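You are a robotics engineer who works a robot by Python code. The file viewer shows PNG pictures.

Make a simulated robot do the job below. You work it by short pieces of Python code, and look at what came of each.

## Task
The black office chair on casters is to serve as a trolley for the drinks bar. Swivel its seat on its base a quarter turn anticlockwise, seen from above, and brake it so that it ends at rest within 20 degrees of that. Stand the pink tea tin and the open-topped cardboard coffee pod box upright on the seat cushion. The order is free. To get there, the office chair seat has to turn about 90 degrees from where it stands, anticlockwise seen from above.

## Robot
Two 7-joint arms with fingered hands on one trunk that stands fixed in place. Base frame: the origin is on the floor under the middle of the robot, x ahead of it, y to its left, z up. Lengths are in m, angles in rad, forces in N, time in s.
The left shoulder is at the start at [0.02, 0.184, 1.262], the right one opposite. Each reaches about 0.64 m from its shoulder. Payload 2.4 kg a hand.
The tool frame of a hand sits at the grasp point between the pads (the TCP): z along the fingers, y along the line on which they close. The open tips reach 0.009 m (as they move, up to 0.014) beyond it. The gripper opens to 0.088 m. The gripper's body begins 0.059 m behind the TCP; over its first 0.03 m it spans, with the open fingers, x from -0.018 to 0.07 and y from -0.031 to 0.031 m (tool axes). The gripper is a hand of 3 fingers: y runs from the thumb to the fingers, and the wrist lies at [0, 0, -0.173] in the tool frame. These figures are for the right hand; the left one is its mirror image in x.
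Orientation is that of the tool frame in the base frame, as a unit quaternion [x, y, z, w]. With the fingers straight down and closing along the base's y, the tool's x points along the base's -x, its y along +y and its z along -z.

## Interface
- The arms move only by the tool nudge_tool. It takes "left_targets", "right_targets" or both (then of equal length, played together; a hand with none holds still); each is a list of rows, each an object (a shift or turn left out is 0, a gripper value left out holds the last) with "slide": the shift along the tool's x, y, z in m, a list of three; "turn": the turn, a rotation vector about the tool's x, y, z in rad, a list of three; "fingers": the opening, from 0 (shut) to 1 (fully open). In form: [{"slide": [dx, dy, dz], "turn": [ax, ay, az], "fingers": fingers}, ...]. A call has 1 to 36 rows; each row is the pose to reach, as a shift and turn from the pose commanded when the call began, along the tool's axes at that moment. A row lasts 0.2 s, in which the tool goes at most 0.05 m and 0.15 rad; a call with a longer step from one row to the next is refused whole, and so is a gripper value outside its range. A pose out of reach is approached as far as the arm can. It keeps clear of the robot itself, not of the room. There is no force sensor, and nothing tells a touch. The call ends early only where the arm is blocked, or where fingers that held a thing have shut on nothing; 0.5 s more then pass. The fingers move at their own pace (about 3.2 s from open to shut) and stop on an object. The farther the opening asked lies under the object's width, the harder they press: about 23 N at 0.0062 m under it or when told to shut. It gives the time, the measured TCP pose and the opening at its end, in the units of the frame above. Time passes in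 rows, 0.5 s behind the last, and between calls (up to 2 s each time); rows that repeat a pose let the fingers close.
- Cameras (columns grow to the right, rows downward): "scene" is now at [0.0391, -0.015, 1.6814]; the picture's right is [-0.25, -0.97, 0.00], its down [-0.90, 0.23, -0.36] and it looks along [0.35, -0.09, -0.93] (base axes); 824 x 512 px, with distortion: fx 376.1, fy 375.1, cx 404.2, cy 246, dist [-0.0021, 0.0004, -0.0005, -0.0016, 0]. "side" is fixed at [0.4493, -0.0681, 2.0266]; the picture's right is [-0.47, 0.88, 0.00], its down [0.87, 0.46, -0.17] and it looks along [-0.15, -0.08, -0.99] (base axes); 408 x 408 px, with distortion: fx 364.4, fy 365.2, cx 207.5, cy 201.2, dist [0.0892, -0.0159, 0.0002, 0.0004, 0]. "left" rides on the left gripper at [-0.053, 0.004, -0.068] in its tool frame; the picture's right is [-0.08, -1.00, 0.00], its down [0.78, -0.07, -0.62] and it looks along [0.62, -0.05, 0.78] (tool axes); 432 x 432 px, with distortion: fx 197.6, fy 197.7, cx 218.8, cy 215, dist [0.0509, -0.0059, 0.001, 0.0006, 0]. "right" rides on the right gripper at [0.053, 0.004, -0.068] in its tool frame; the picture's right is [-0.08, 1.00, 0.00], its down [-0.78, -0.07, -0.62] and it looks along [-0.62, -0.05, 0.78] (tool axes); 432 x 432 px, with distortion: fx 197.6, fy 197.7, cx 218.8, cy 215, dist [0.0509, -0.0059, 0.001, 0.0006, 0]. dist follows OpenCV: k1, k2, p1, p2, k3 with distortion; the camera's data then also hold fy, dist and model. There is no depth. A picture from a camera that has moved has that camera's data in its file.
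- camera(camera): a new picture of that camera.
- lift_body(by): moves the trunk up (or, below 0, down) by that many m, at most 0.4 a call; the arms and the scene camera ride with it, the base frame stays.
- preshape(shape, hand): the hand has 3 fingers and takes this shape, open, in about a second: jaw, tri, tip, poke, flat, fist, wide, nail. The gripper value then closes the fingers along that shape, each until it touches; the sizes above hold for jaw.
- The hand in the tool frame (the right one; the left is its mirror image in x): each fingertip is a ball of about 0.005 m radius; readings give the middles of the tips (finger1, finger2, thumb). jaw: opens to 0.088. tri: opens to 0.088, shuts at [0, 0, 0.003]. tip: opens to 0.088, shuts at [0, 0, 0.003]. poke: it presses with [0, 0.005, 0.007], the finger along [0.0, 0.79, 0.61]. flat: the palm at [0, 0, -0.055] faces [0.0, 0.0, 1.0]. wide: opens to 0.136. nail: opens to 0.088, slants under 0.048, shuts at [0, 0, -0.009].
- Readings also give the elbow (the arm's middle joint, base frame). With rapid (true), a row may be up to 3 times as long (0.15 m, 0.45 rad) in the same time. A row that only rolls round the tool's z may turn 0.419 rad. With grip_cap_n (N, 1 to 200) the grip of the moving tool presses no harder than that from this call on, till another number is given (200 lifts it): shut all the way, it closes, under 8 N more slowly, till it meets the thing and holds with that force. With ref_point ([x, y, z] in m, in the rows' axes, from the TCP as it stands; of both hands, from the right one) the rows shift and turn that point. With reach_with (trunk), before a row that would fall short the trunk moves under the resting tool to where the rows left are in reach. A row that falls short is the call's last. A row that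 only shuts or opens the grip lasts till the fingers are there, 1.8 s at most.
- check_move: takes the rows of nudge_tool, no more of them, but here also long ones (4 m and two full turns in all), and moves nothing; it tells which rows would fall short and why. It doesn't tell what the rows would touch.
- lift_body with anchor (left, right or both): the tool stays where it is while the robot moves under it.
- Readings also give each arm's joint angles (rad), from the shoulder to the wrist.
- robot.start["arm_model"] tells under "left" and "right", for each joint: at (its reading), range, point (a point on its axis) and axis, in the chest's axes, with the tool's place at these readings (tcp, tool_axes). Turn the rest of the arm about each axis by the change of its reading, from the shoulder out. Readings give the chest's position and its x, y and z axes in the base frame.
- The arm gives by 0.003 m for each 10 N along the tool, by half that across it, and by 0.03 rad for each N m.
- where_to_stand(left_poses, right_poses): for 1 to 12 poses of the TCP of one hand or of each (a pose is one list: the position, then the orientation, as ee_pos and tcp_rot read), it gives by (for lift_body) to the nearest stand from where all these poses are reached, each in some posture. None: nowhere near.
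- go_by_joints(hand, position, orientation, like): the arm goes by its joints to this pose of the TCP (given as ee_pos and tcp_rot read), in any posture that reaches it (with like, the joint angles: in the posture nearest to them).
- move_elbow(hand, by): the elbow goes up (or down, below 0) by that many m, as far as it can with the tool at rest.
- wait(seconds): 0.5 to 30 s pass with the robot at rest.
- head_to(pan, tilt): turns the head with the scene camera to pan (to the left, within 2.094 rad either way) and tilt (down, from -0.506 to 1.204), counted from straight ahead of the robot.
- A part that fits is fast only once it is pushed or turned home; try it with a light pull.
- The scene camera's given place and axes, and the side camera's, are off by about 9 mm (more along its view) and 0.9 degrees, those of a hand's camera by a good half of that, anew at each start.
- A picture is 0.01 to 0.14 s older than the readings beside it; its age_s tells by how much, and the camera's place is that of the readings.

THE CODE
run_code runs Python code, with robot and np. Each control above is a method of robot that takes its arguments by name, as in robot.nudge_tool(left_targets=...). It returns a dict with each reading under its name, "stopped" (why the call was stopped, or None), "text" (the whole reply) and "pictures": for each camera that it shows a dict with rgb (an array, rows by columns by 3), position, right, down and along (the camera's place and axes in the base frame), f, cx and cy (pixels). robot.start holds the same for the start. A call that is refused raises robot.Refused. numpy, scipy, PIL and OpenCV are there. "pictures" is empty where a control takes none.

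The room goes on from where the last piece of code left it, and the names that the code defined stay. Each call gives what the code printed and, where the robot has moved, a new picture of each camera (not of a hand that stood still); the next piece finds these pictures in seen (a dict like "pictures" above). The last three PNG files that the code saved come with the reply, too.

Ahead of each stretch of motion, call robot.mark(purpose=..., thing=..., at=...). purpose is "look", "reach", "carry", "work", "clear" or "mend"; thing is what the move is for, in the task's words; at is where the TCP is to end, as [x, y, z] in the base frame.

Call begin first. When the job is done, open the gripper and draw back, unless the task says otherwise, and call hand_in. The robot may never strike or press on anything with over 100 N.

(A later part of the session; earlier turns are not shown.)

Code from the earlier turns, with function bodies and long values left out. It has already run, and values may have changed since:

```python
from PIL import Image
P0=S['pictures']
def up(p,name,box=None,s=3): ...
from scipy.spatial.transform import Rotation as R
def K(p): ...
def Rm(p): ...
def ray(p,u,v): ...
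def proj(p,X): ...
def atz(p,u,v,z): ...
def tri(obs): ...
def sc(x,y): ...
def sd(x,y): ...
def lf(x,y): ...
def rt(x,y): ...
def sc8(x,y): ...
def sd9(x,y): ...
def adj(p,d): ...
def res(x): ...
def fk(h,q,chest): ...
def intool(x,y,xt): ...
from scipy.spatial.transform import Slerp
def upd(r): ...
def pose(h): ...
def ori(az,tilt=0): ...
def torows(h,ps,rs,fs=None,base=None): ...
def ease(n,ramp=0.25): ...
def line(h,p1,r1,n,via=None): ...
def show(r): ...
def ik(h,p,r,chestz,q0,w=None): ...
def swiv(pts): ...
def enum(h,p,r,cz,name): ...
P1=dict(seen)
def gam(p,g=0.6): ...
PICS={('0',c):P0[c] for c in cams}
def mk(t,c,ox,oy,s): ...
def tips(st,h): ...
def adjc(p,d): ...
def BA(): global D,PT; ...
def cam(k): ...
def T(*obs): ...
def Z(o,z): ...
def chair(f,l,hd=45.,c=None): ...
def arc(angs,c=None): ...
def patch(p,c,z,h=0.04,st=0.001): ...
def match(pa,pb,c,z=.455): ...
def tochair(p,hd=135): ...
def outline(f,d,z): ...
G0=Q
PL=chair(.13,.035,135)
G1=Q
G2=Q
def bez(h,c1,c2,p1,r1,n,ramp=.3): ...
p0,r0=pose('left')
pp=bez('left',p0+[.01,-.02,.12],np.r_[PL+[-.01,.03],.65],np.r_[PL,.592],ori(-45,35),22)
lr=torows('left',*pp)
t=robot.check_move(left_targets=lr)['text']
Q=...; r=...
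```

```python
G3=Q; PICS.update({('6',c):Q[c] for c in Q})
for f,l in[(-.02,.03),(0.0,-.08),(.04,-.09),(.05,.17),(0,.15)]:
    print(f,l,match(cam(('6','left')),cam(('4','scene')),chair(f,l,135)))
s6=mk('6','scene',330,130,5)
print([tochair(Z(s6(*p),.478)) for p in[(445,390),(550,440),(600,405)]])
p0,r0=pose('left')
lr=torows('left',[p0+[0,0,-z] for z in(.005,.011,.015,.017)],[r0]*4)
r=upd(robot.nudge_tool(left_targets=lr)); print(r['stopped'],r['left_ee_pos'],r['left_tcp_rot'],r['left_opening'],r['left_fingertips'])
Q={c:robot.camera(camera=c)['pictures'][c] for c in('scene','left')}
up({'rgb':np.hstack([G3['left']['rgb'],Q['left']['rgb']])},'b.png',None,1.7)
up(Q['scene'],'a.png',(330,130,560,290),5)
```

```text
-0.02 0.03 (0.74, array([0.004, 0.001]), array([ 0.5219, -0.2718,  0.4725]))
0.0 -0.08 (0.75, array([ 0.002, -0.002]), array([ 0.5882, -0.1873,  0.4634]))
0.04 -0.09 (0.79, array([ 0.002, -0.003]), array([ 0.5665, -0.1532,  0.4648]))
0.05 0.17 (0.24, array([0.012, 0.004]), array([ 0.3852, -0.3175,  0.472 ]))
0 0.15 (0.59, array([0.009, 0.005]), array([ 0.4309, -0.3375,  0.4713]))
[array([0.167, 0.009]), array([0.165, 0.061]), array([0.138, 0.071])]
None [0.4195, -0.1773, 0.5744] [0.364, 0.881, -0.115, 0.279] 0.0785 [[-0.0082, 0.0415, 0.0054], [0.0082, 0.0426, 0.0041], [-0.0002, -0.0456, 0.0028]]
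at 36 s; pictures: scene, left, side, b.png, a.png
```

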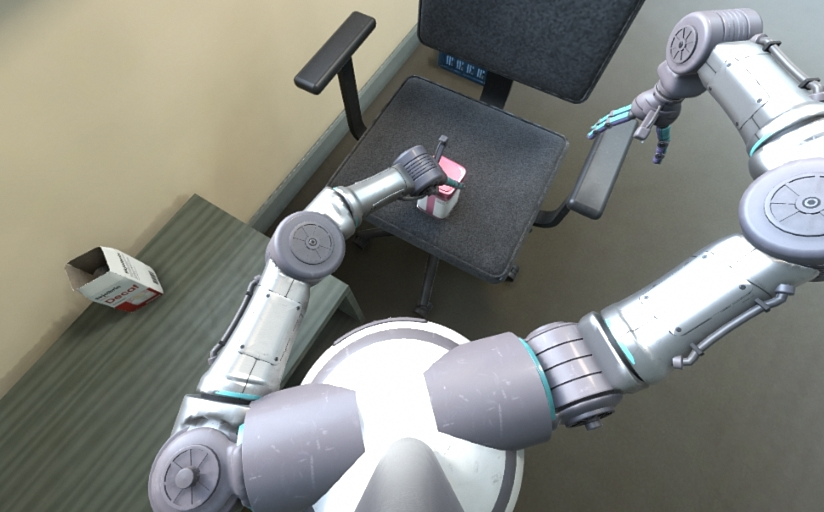

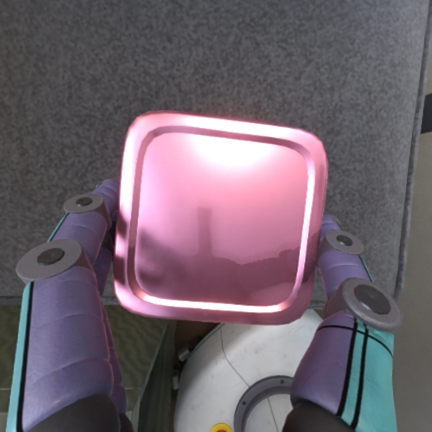

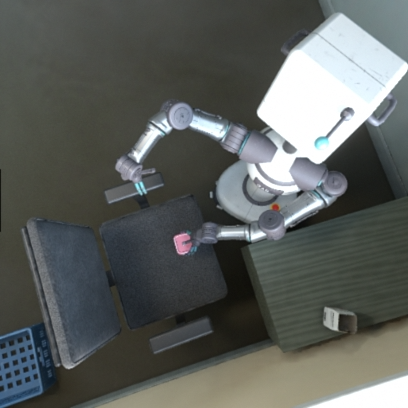

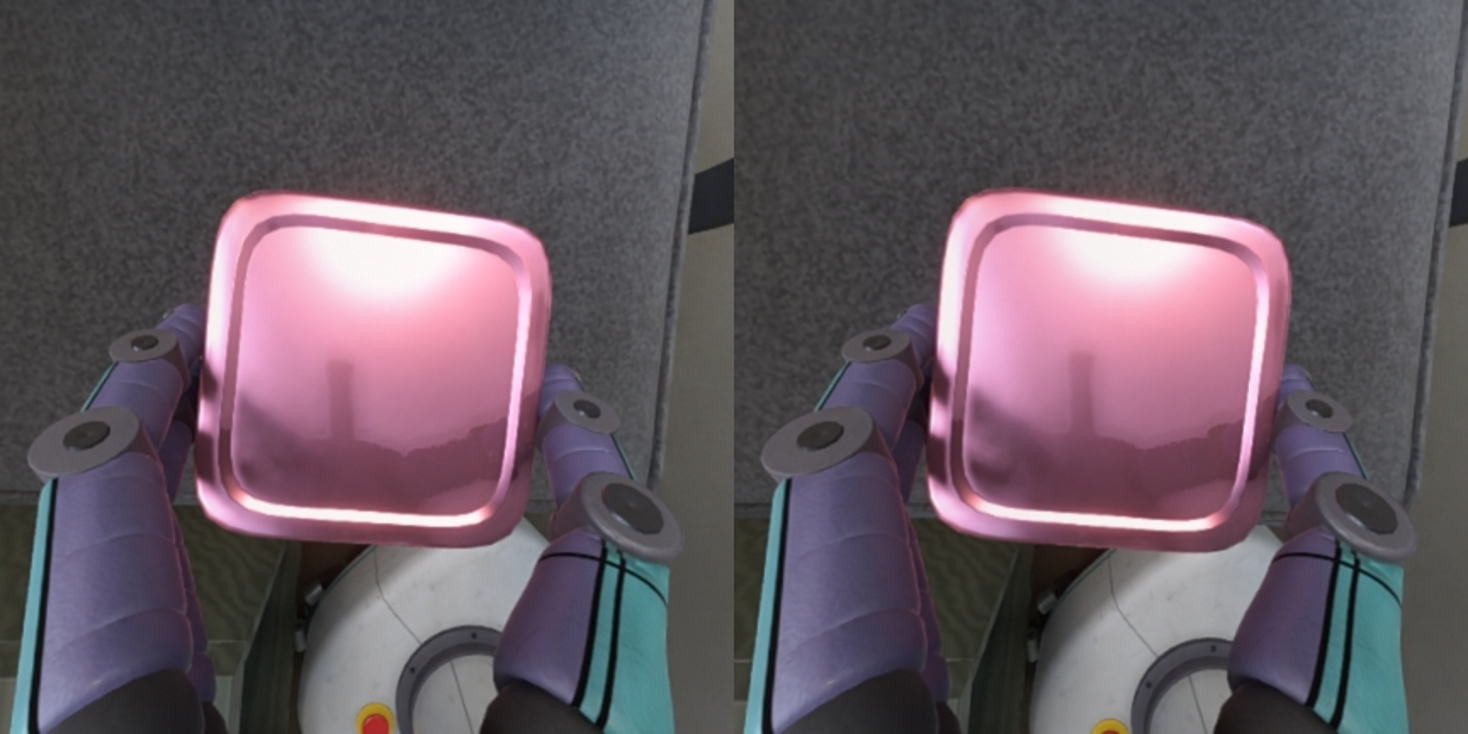

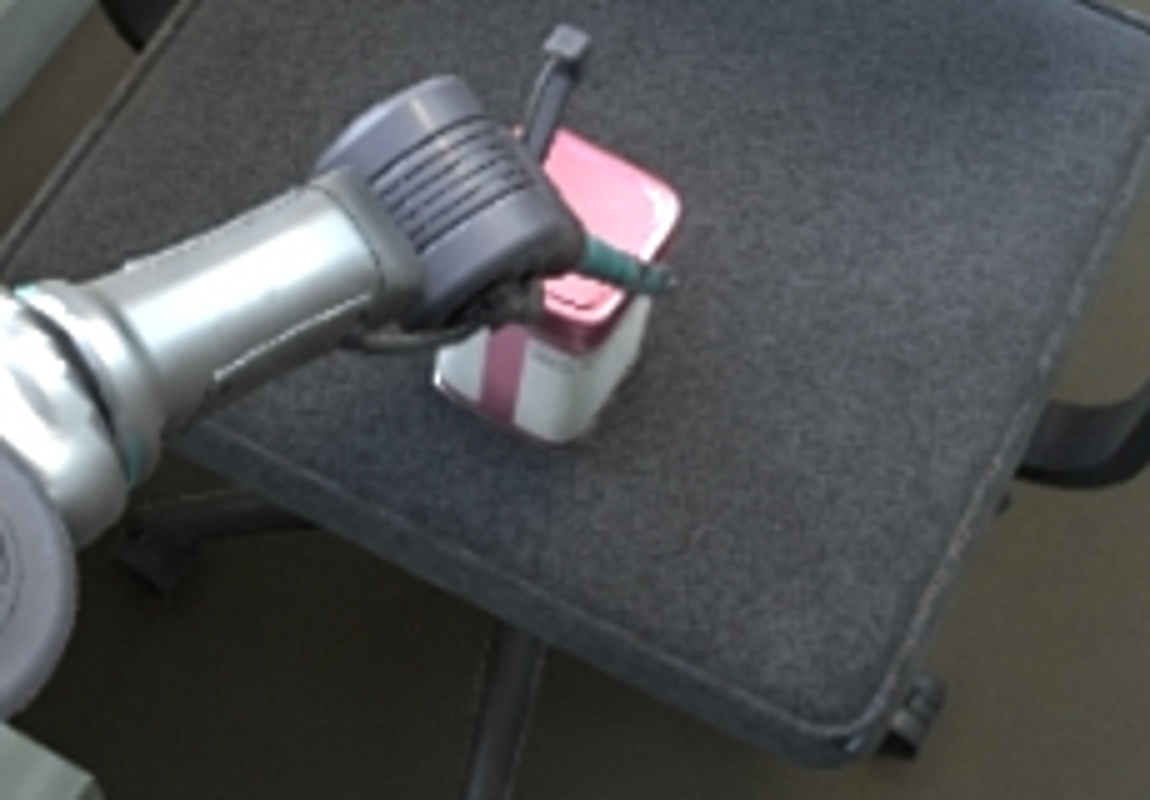

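```python
ims=[robot.camera(camera='scene')['pictures']['scene'] for i in range(3)]
PICS[('7','scene')]=ims[0]
up(ims[0],'a.png',(55,235,175,325),11)
def crop(p,box,s): return Image.fromarray(p['rgb']).crop(box).resize(((box[2]-box[0])*s,(box[3]-box[1])*s),Image.BICUBIC)
W=Image.new('RGB',(1400,700)); W.paste(crop(P1['left'],(105,230,155,280),14),(0,0)); W.paste(crop(P0['left'],(45,-5,115,65),10),(700,0)); W.save('b.png')
```

```text
at 36 s; pictures: a.png, b.png
```

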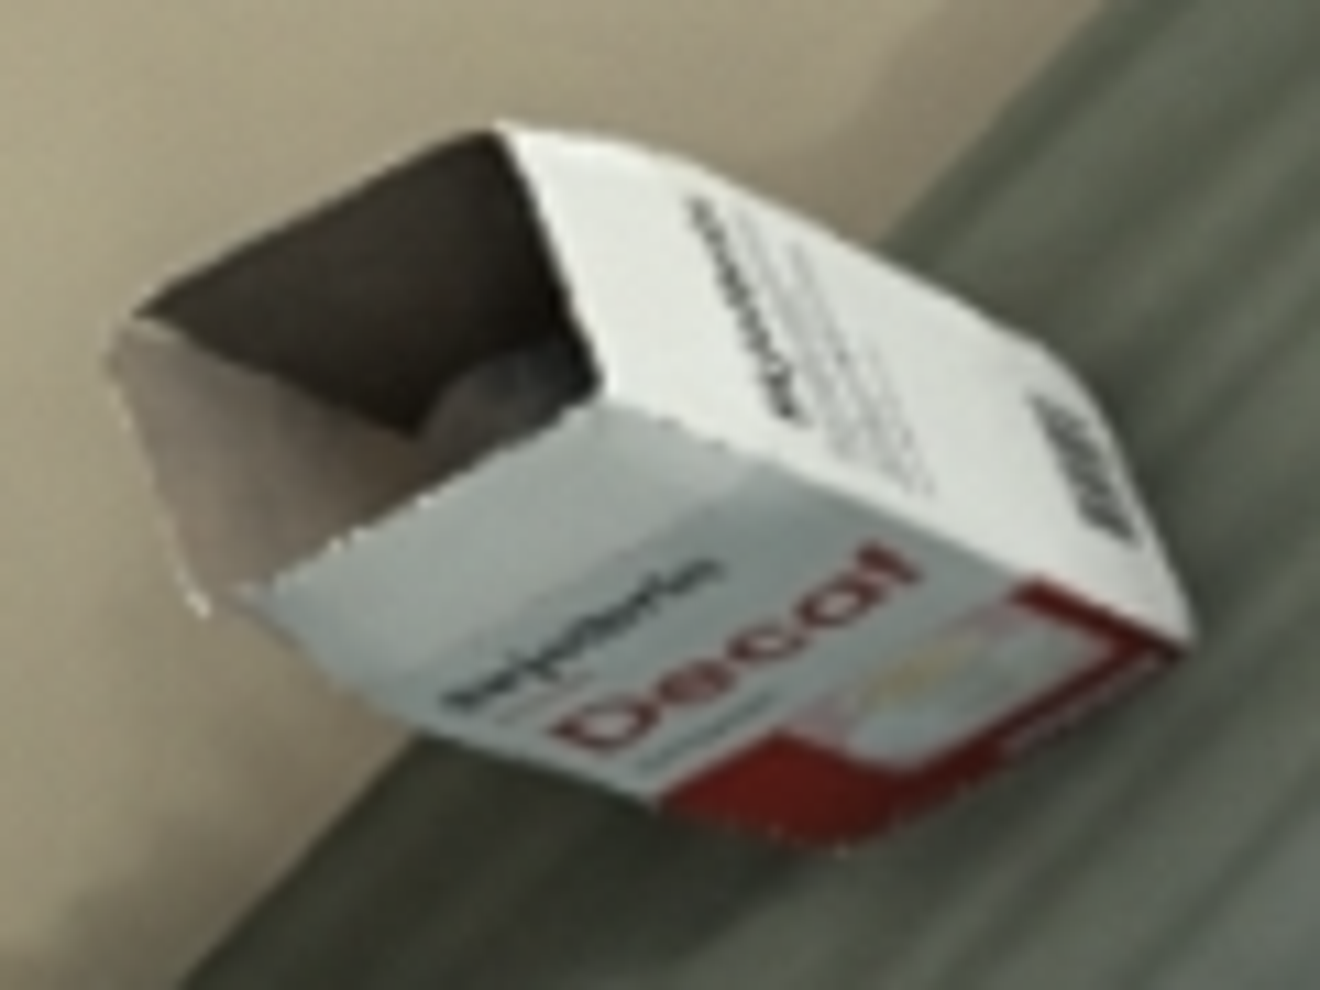

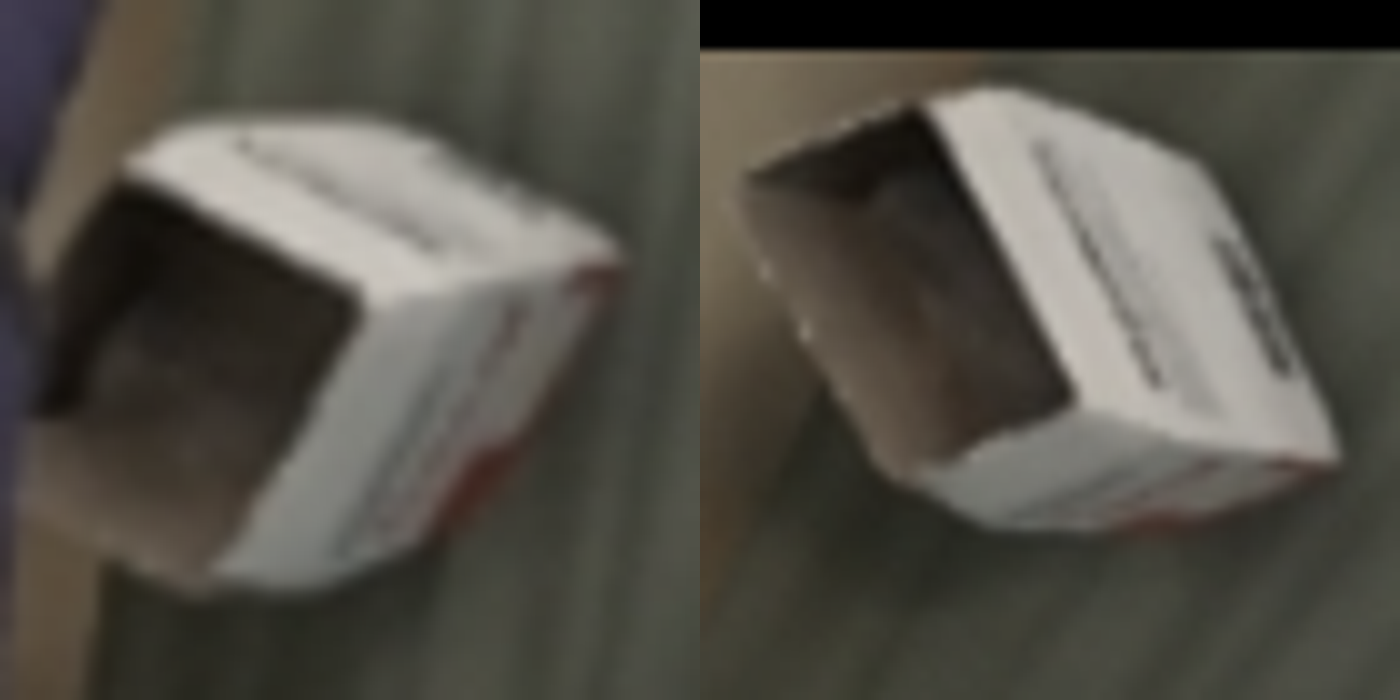

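```python
s7=mk('7','scene',55,235,11); la=mk('1','left',105,230,14); lb_=mk('0','left',45,-5,10); lb=lambda x,y:lb_(x-700,y)
A0,B0,D0=[Z(s7(*p),.409) for p in[(1192,640),(1055,350),(835,857)]]
print(A0,B0,D0,np.linalg.norm(B0-A0),np.linalg.norm(D0-A0),np.degrees(np.arctan2(*(B0-A0)[1::-1])),np.degrees(np.arctan2(*(D0-A0)[1::-1])),(B0+D0)/2)
print('kneeB',T(s7(640,145),la(195,120),lb(1000,87)))
print('kneeD',T(s7(385,715),la(295,592),lb(990,525)))
print('kneeA',T(s7(750,455),la(440,292),lb(1140,425)))
BX=np.array([.397,.504])
for tl in(35,40,45):
  for f,l in[(.14,-.095),(.125,-.095)]:
    pl=chair(f,l,135)
    ps=[[.41,-.16,.66],np.r_[BX,.64],np.r_[BX,.545],np.r_[BX-.02,.65],np.r_[pl,.65],np.r_[pl,.60]]
    print(tl,f,l,robot.check_move(left_targets=torows('left',ps,[ori(-45,35)]+[ori(22,tl)]*3+[ori(-32,tl)]*2))['text'].split('\nleft fingertips')[0][:250])
```

```text
[0.3778 0.4568 0.409 ] [0.4482 0.4844 0.409 ] [0.3492 0.5249 0.409 ] 0.07561692932141582 0.07386183046743432 21.407436858095515 112.78097533854286 [0.3987  0.50465 0.409  ]
kneeB (array([0.4432, 0.4799, 0.5304]), [array([ 1.1, -0.1]), array([-0.4, -0.2]), array([-0.3,  0.6])])
kneeD (array([0.3489, 0.5268, 0.5192]), [array([0.2, 0.5]), array([ 0.8, -0.6]), array([-1.2, -0.5])])
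kneeA (array([0.3783, 0.4632, 0.5288]), [array([-1. ,  0.5]), array([ 0.2, -0.2]), array([ 0.3, -0.3])])
35 0.14 -0.095 every row is in reach
35 0.125 -0.095 left hand would fall short: row 5, 6 (row 5: joint 2 at its end (1 is at the shoulder); short by 0.01 m and 0.017 rad; no clear posture reaches the last pose from here; it does with the tool turned by [-0.279, -0.436, 0.0] rad about the base axes; wi
40 0.14 -0.095 every row is in reach
40 0.125 -0.095 every row is in reach
45 0.14 -0.095 every row is in reach
45 0.125 -0.095 every row is in reach
at 36 s; pictures: scene, side
```

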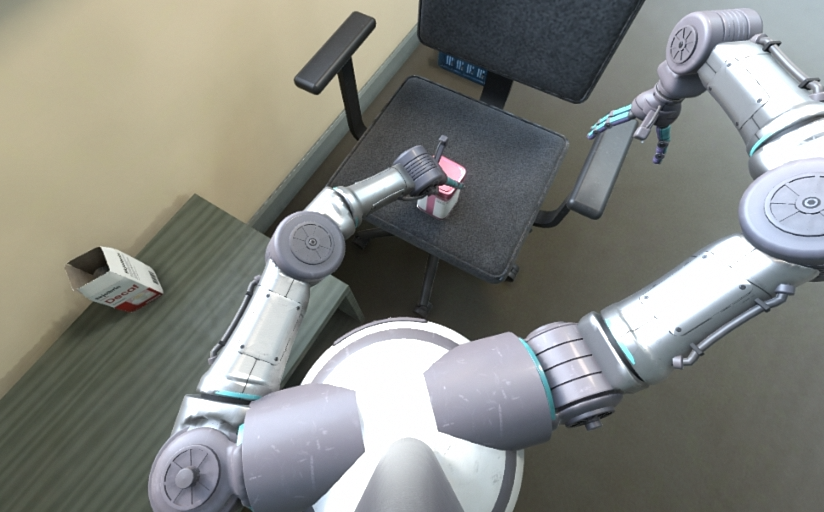

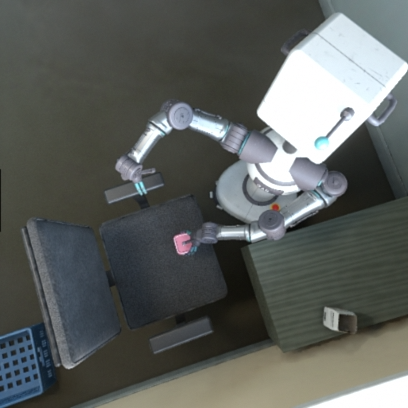

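```python
p0,r0=pose('left')
robot.mark(purpose='clear',thing='pink tea tin',at=[float(x) for x in p0])
r=upd(robot.nudge_tool(left_targets=[{'fingers':0.72}])); print(r['stopped'],r['left_opening'],r['left_ee_pos'])
p0,r0=pose('left')
pp=bez('left',p0+[-.03,.03,.13],[.37,.40,.68],[.392,.502,.61],ori(22,38),24,.25)
lr=torows('left',*pp); t=robot.check_move(left_targets=lr)['text']; print(t, np.round(pp[0][:6],3),np.round(pp[0][-7:],3))
if t.startswith('every'):
    robot.mark(purpose='reach',thing='cardboard coffee pod box',at=[.397,.504,.549])
    r=upd(robot.nudge_tool(left_targets=lr)); print(r['stopped'],r['left_ee_pos'],r['left_opening'],r['left_joint angles'])
    Q={c:robot.camera(camera=c)['pictures'][c] for c in('scene','left')}
    up(Q['left'],'b.png',None,2.5)
```

```text
None 0.0961 [0.4209, -0.1784, 0.5735]
every row is in reach
left fingertips at the last pose, as now bent (base frame): [[0.379, 0.556, 0.618], [0.367, 0.55, 0.609], [0.413, 0.451, 0.613]] [[ 0.42  -0.177  0.578]
 [ 0.417 -0.171  0.59 ]
 [ 0.413 -0.157  0.606]
 [ 0.408 -0.133  0.622]
 [ 0.404 -0.102  0.635]
 [ 0.4   -0.067  0.646]] [[0.383 0.369 0.65 ]
 [0.384 0.405 0.644]
 [0.385 0.438 0.636]
 [0.387 0.465 0.627]
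 [0.389 0.486 0.619]
 [0.391 0.498 0.613]
 [0.392 0.502 0.61 ]]
None [0.3932, 0.501, 0.6126] 0.0972 [2.356, 1.262, 0.318, 1.346, 1.6, 0.531, -1.1]
at 43 s; pictures: scene, left, side, b.png
```

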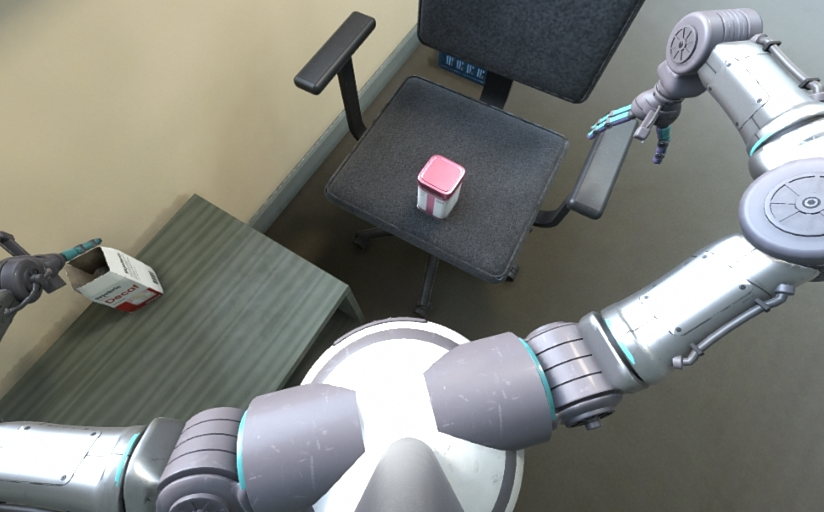

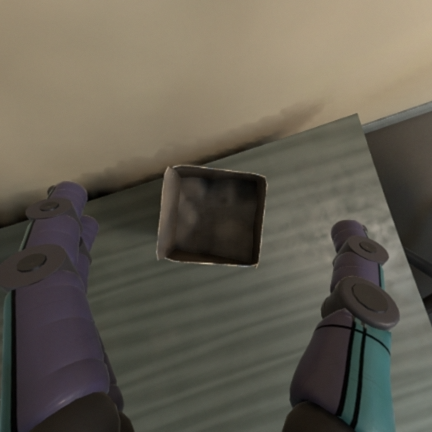

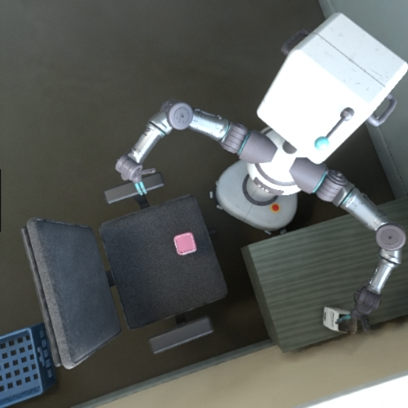

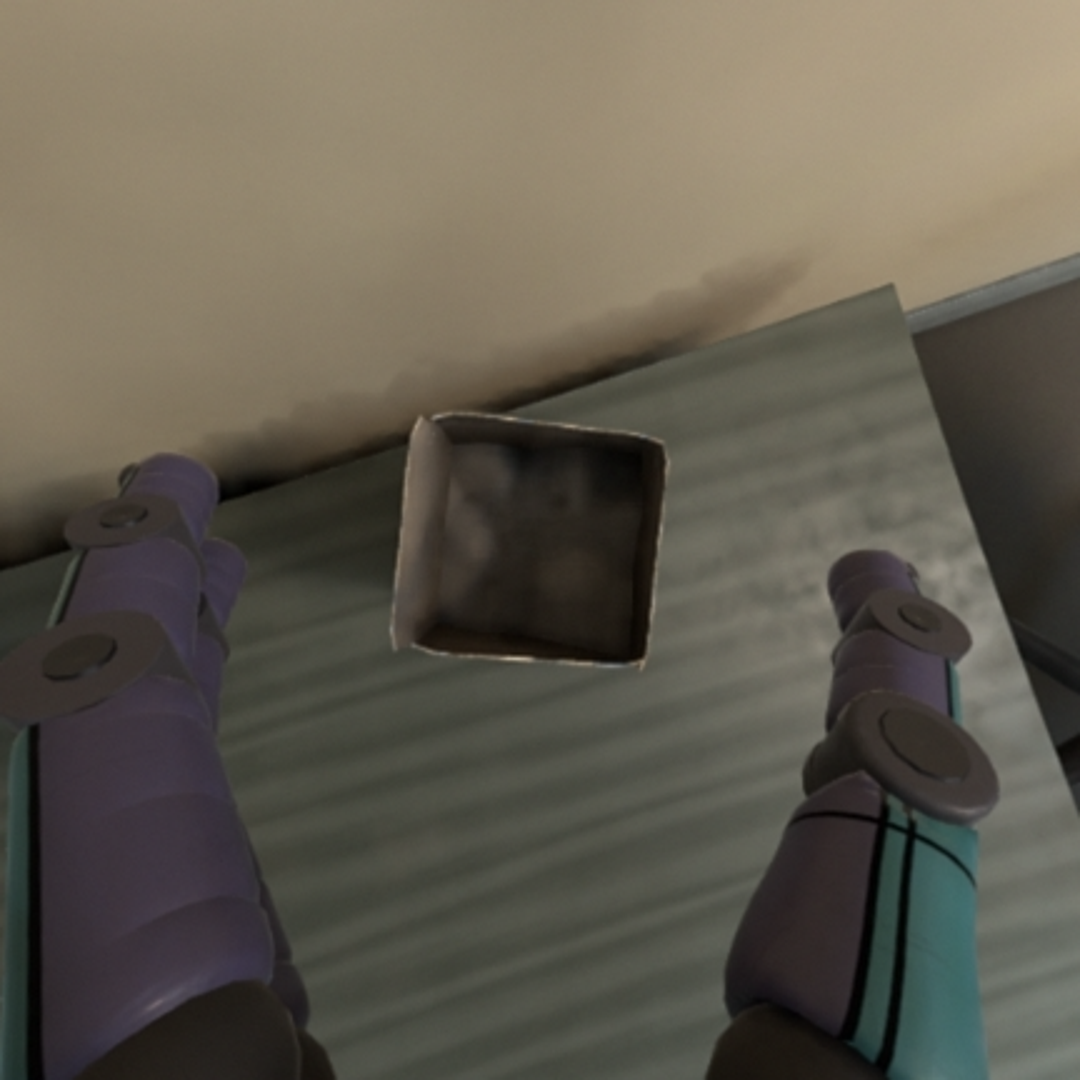

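```python
PICS.update({('8',c):Q[c] for c in Q}); l8=mk('8','left',0,0,2.5)
cs=[T(l8(644,664),s7(605,395)),T(l8(666,443),s7(497,124)),T(l8(417,418),s7(110,350)),T(l8(394,648),s7(203,612))]
for c in cs: print(c)
cs=np.array([c[0] for c in cs]); print(cs.mean(0),[(np.linalg.norm(cs[i]-cs[j]).round(4),np.degrees(np.arctan2(*(cs[i]-cs[j])[1::-1])).round(1)) for i,j in[(1,0),(2,3),(3,0),(2,1)]])
print(Z(l8(892,285),.409))
```

```text
(array([0.38  , 0.4626, 0.561 ]), [array([-1.1,  0.6]), array([ 0.3, -0.4])])
(array([0.435 , 0.483 , 0.5619]), [array([-0.7,  0.6]), array([ 0.1, -0.3])])
(array([0.4113, 0.5464, 0.5568]), [array([-2.7,  1.1]), array([ 0.9, -0.8])])
(array([0.3559, 0.5233, 0.5619]), [array([-1.4,  0.4]), array([ 0.5, -0.3])])
[0.39555  0.503825 0.5604  ] [(np.float64(0.0587), np.float64(20.4)), (np.float64(0.0602), np.float64(22.6)), (np.float64(0.0653), np.float64(111.7)), (np.float64(0.0679), np.float64(110.5))]
[0.6194 0.3814 0.409 ]
at 43 s; pictures: none, as the robot has not moved
```

```python
BG=np.array([.3955,.5035,.549])
ps,rs=line('left',BG,ori(21.5,38),6)
lr=torows('left',ps+[ps[-1]],rs+[rs[-1]],fs=[.64]*6+[.35])
r=upd(robot.nudge_tool(left_targets=lr,grip_cap_n=12)); print(r['stopped'],r['left_ee_pos'],r['left_opening'],r['left_fingertips'])
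Q={c:robot.camera(camera=c)['pictures'][c] for c in('scene','left')}
up(Q['scene'],'a.png',(0,210,180,330),6); up(Q['left'],'b.png',None,2)
```

```text
None [0.3957, 0.5046, 0.5499] 0.0664 [[-0.0086, 0.0361, 0.0031], [0.0074, 0.0374, 0.005], [0.0004, -0.0402, 0.0031]]
at 46 s; pictures: scene, left, side, a.png, b.png
```

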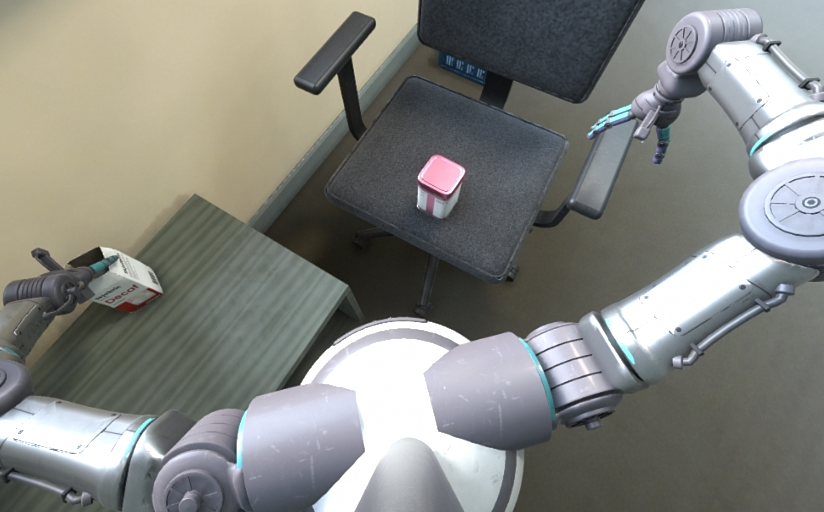

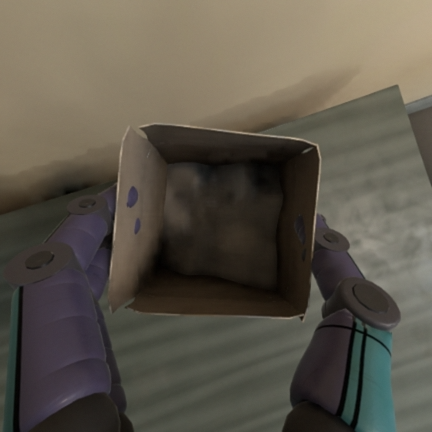

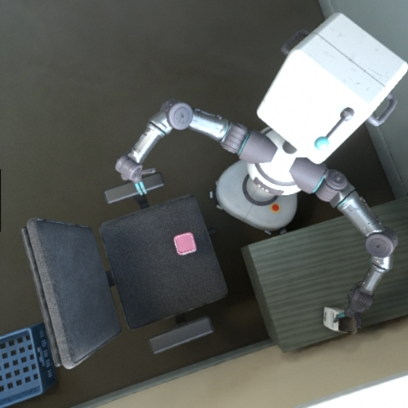

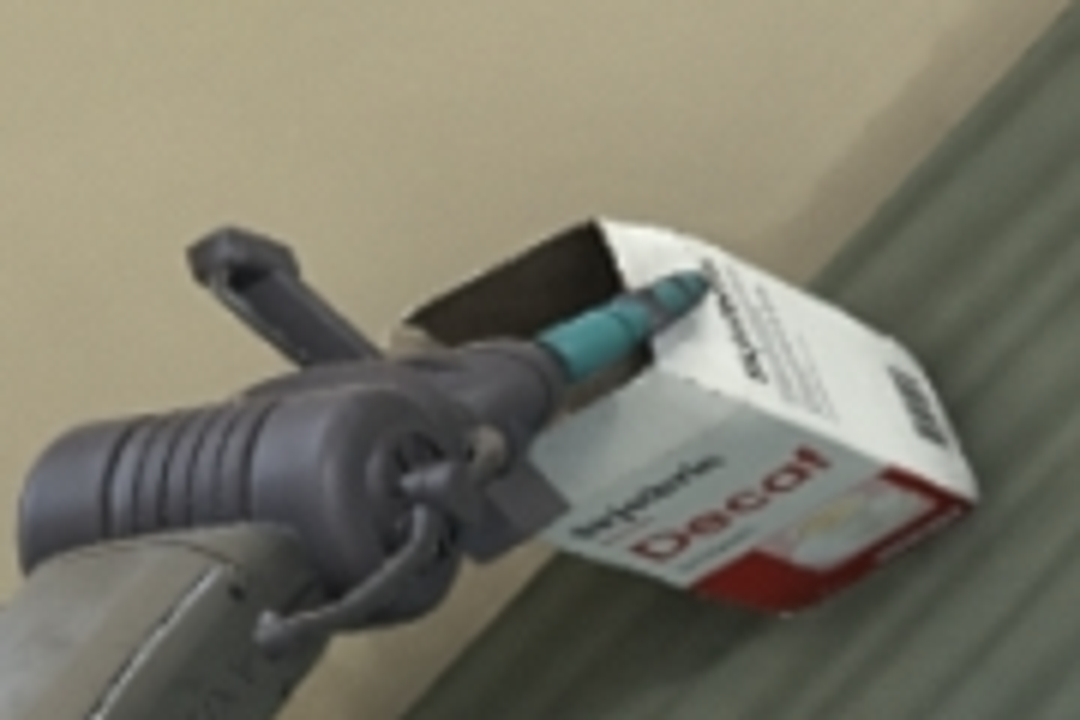

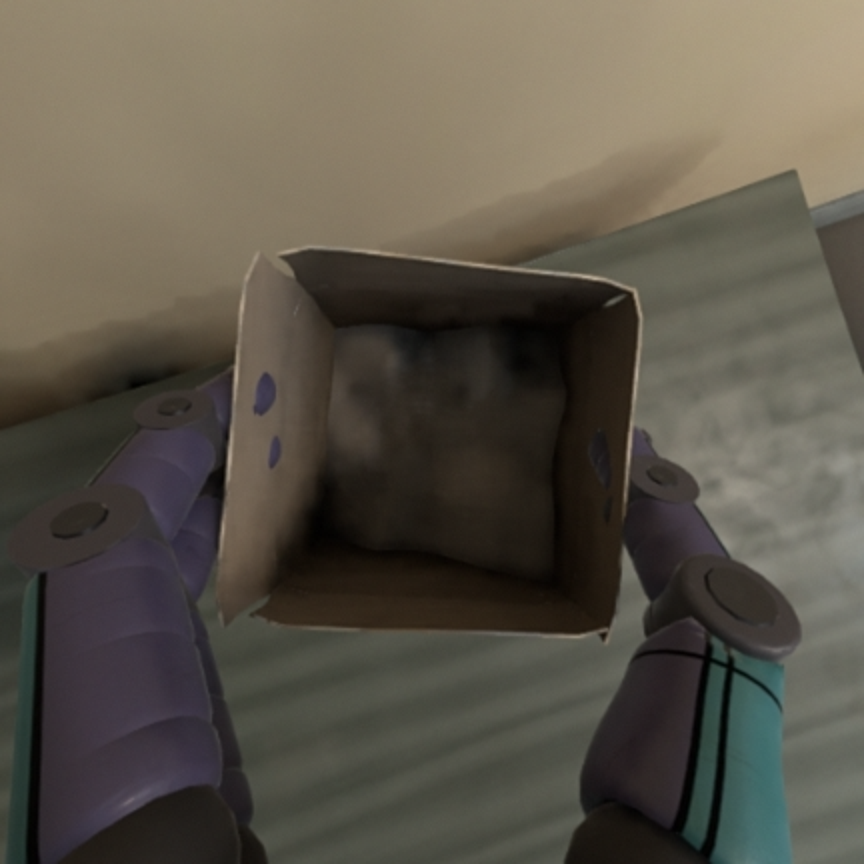

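```python
H0=Q; p0,r0=pose('left'); PB=chair(.132,-.095,135)
robot.mark(purpose='carry',thing='cardboard coffee pod box',at=[float(PB[0]),float(PB[1]),.606])
lr=torows('left',[p0+[0,0,z] for z in(.003,.009,.015)],[r0]*3)
r=upd(robot.nudge_tool(left_targets=lr)); print(r['stopped'],r['left_ee_pos'],r['left_opening'],r['left_fingertips'])
Q={c:robot.camera(camera=c)['pictures'][c] for c in('scene','left')}
up({'rgb':np.hstack([H0['left']['rgb'],Q['left']['rgb']])},'b.png',None,1.7)
```

```text
None [0.3956, 0.5038, 0.5641] 0.066 [[-0.0086, 0.0361, 0.0031], [0.0074, 0.0374, 0.005], [0.0004, -0.0402, 0.0031]]
at 47 s; pictures: scene, left, side, b.png
```

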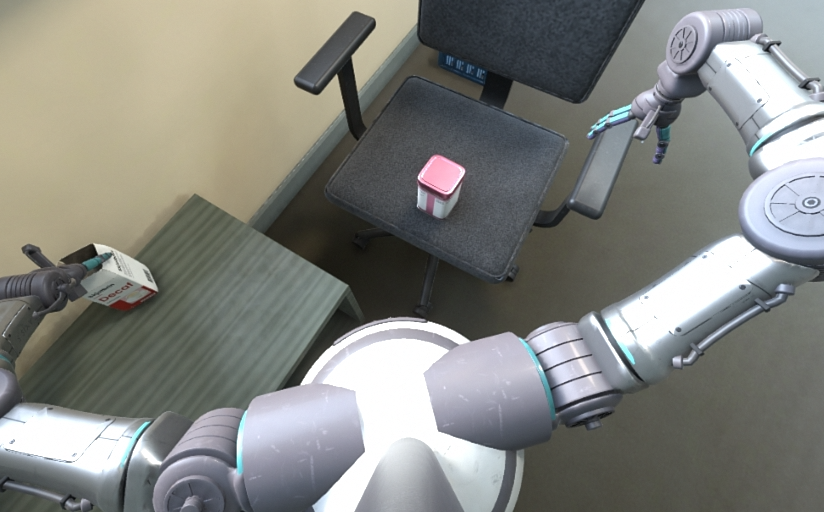

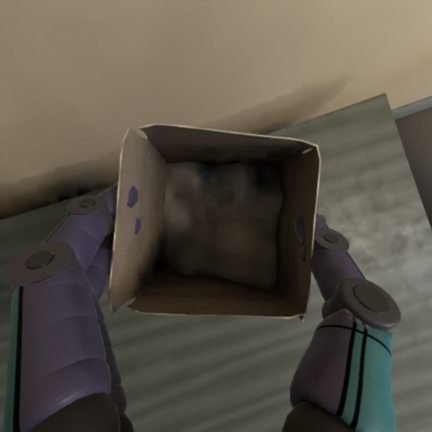

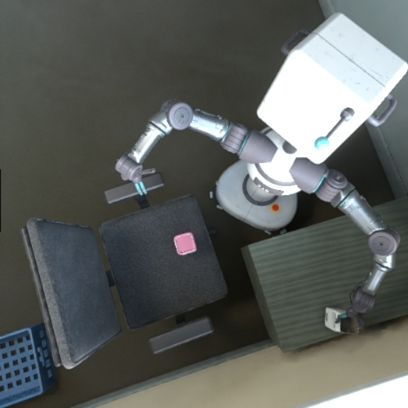

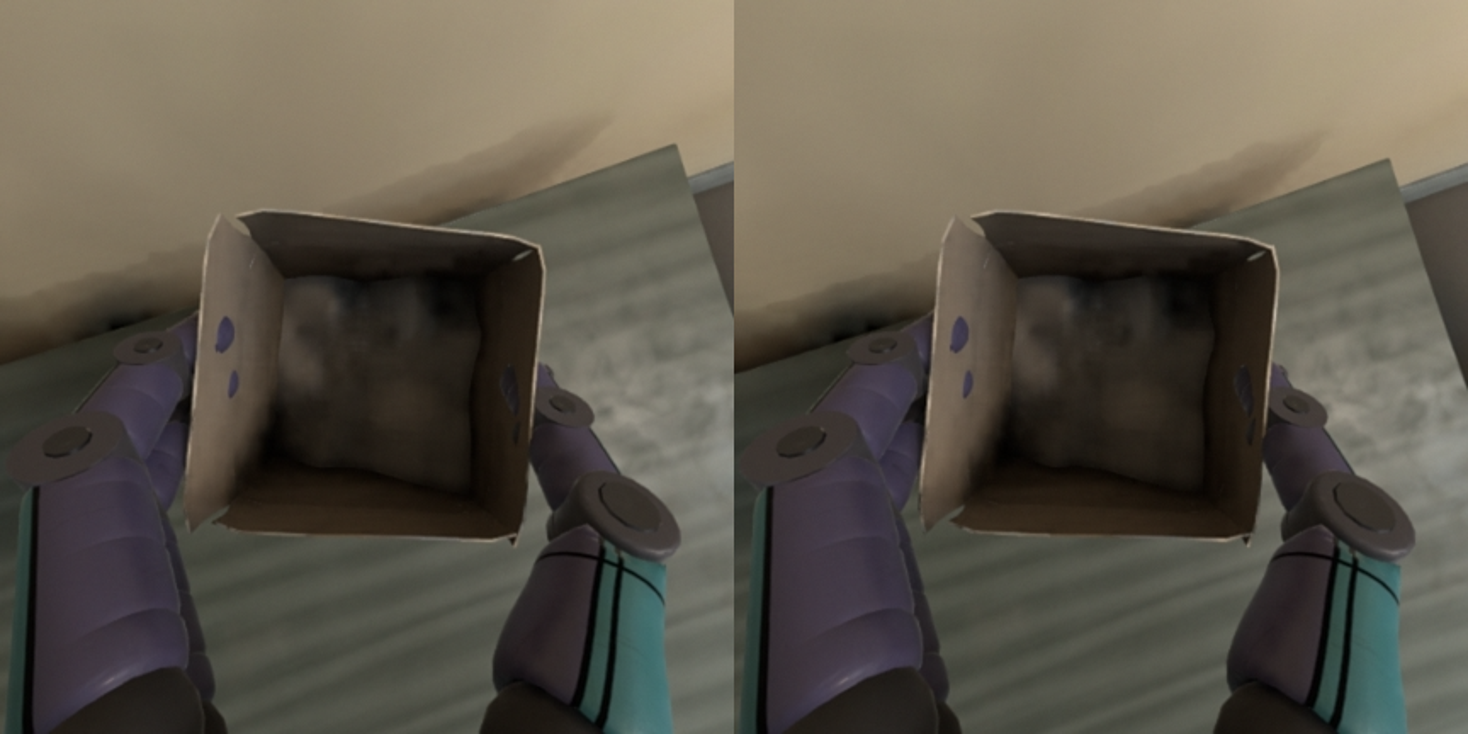

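```python
p0,r0=pose('left')
pp=bez('left',p0+[-.005,-.03,.12],np.r_[PB+[-.02,.05],.69],np.r_[PB,.618],ori(-33,38),26)
lr=torows('left',*pp); t=robot.check_move(left_targets=lr+torows('left',[np.r_[PB,.60]],[ori(-33,38)]))['text']; print(t,np.round(pp[0][::2],3))
if t.startswith('every'):
    r=upd(robot.nudge_tool(left_targets=lr)); print(r['stopped'],r['left_ee_pos'],r['left_tcp_rot'],r['left_opening'],r['left_joint angles'])
    Q={c:robot.camera(camera=c)['pictures'][c] for c in('scene','left')}
    up({'rgb':np.hstack([H0['left']['rgb'],Q['left']['rgb']])},'b.png',None,1.7)
    up(Q['scene'],'a.png',(290,90,520,250),5)
```

```text
every row is in reach
left fingertips at the last pose, as now bent (base frame): [[0.537, -0.057, 0.603], [0.527, -0.049, 0.593], [0.489, -0.118, 0.599]] [[ 0.395  0.503  0.567]
 [ 0.396  0.491  0.588]
 [ 0.401  0.455  0.614]
 [ 0.41   0.401  0.635]
 [ 0.42   0.341  0.649]
 [ 0.432  0.28   0.658]
 [ 0.444  0.219  0.663]
 [ 0.456  0.157  0.665]
 [ 0.469  0.096  0.663]
 [ 0.482  0.035  0.658]
 [ 0.494 -0.021  0.648]
 [ 0.504 -0.062  0.634]
 [ 0.51  -0.082  0.62 ]]
None [0.5089, -0.0834, 0.619] [0.269, 0.907, -0.094, 0.311] 0.0662 [1.644, -0.206, 1.089, 0.649, 1.824, 0.696, -1.255]
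at 53 s; pictures: scene, left, side, b.png, a.png
```

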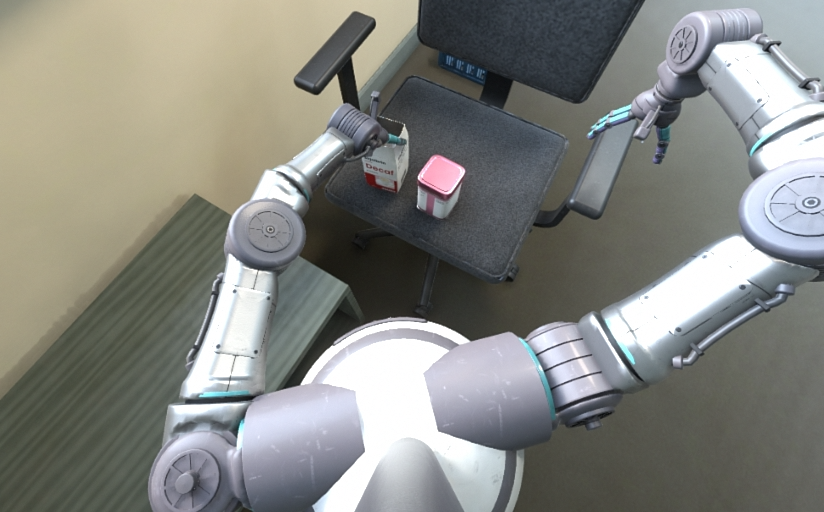

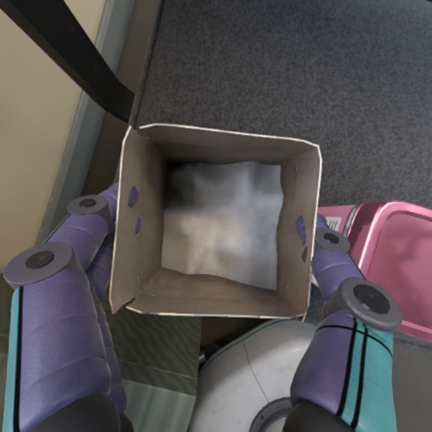

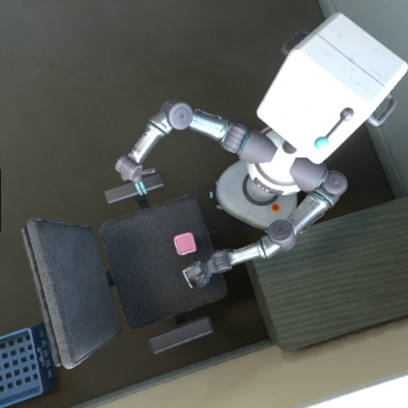

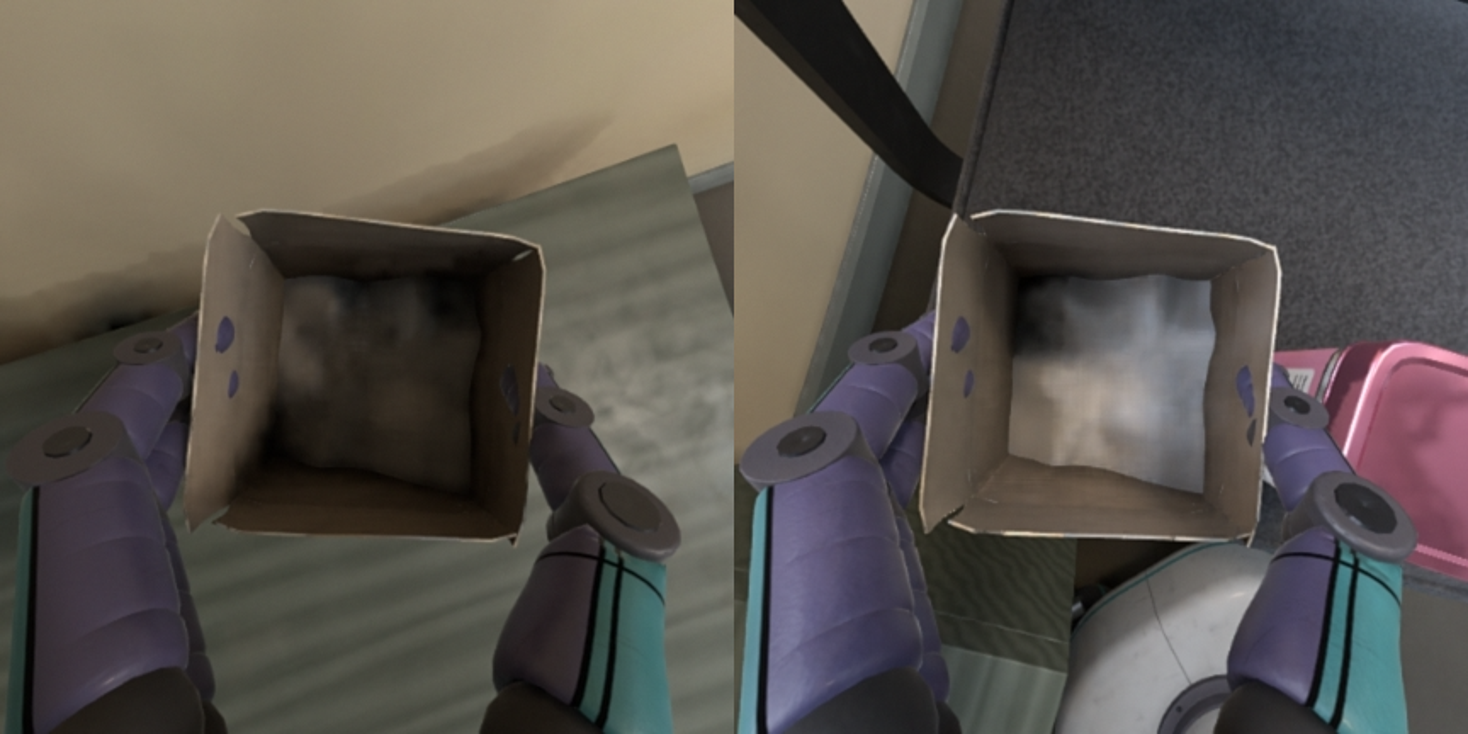

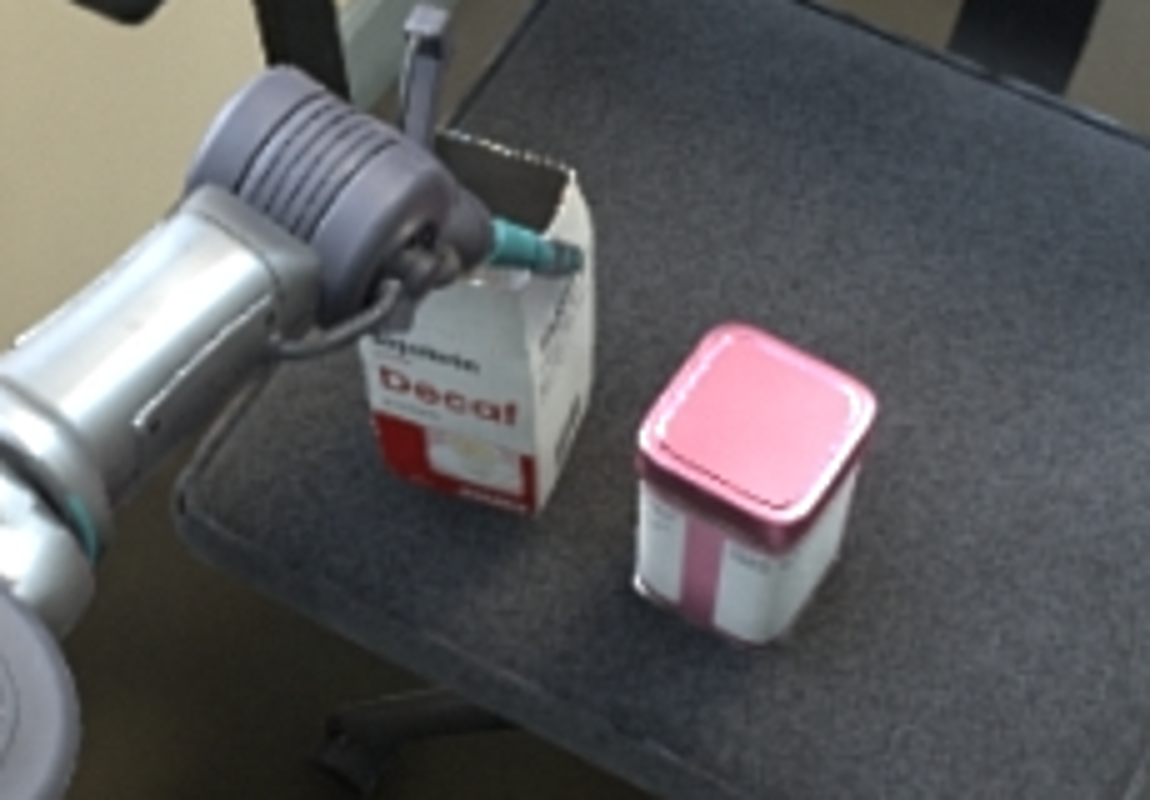

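```python
H1=Q; p0,r0=pose('left')
lr=torows('left',[p0+[0,0,-z] for z in(.004,.009,.013,.0145)],[r0]*4)
r=upd(robot.nudge_tool(left_targets=lr)); print(r['stopped'],r['left_ee_pos'],r['left_tcp_rot'],r['left_opening'],r['left_fingertips'])
Q={c:robot.camera(camera=c)['pictures'][c] for c in('scene','left')}
up({'rgb':np.hstack([H1['left']['rgb'],Q['left']['rgb']])},'b.png',None,1.7)
up(Q['scene'],'a.png',(290,90,520,250),5)
```

```text
None [0.5099, -0.0806, 0.6054] [0.269, 0.906, -0.093, 0.312] 0.0662 [[-0.0083, 0.036, 0.0045], [0.0075, 0.0376, 0.004], [0.0004, -0.0402, 0.0031]]
at 54 s; pictures: scene, left, side, b.png, a.png
```

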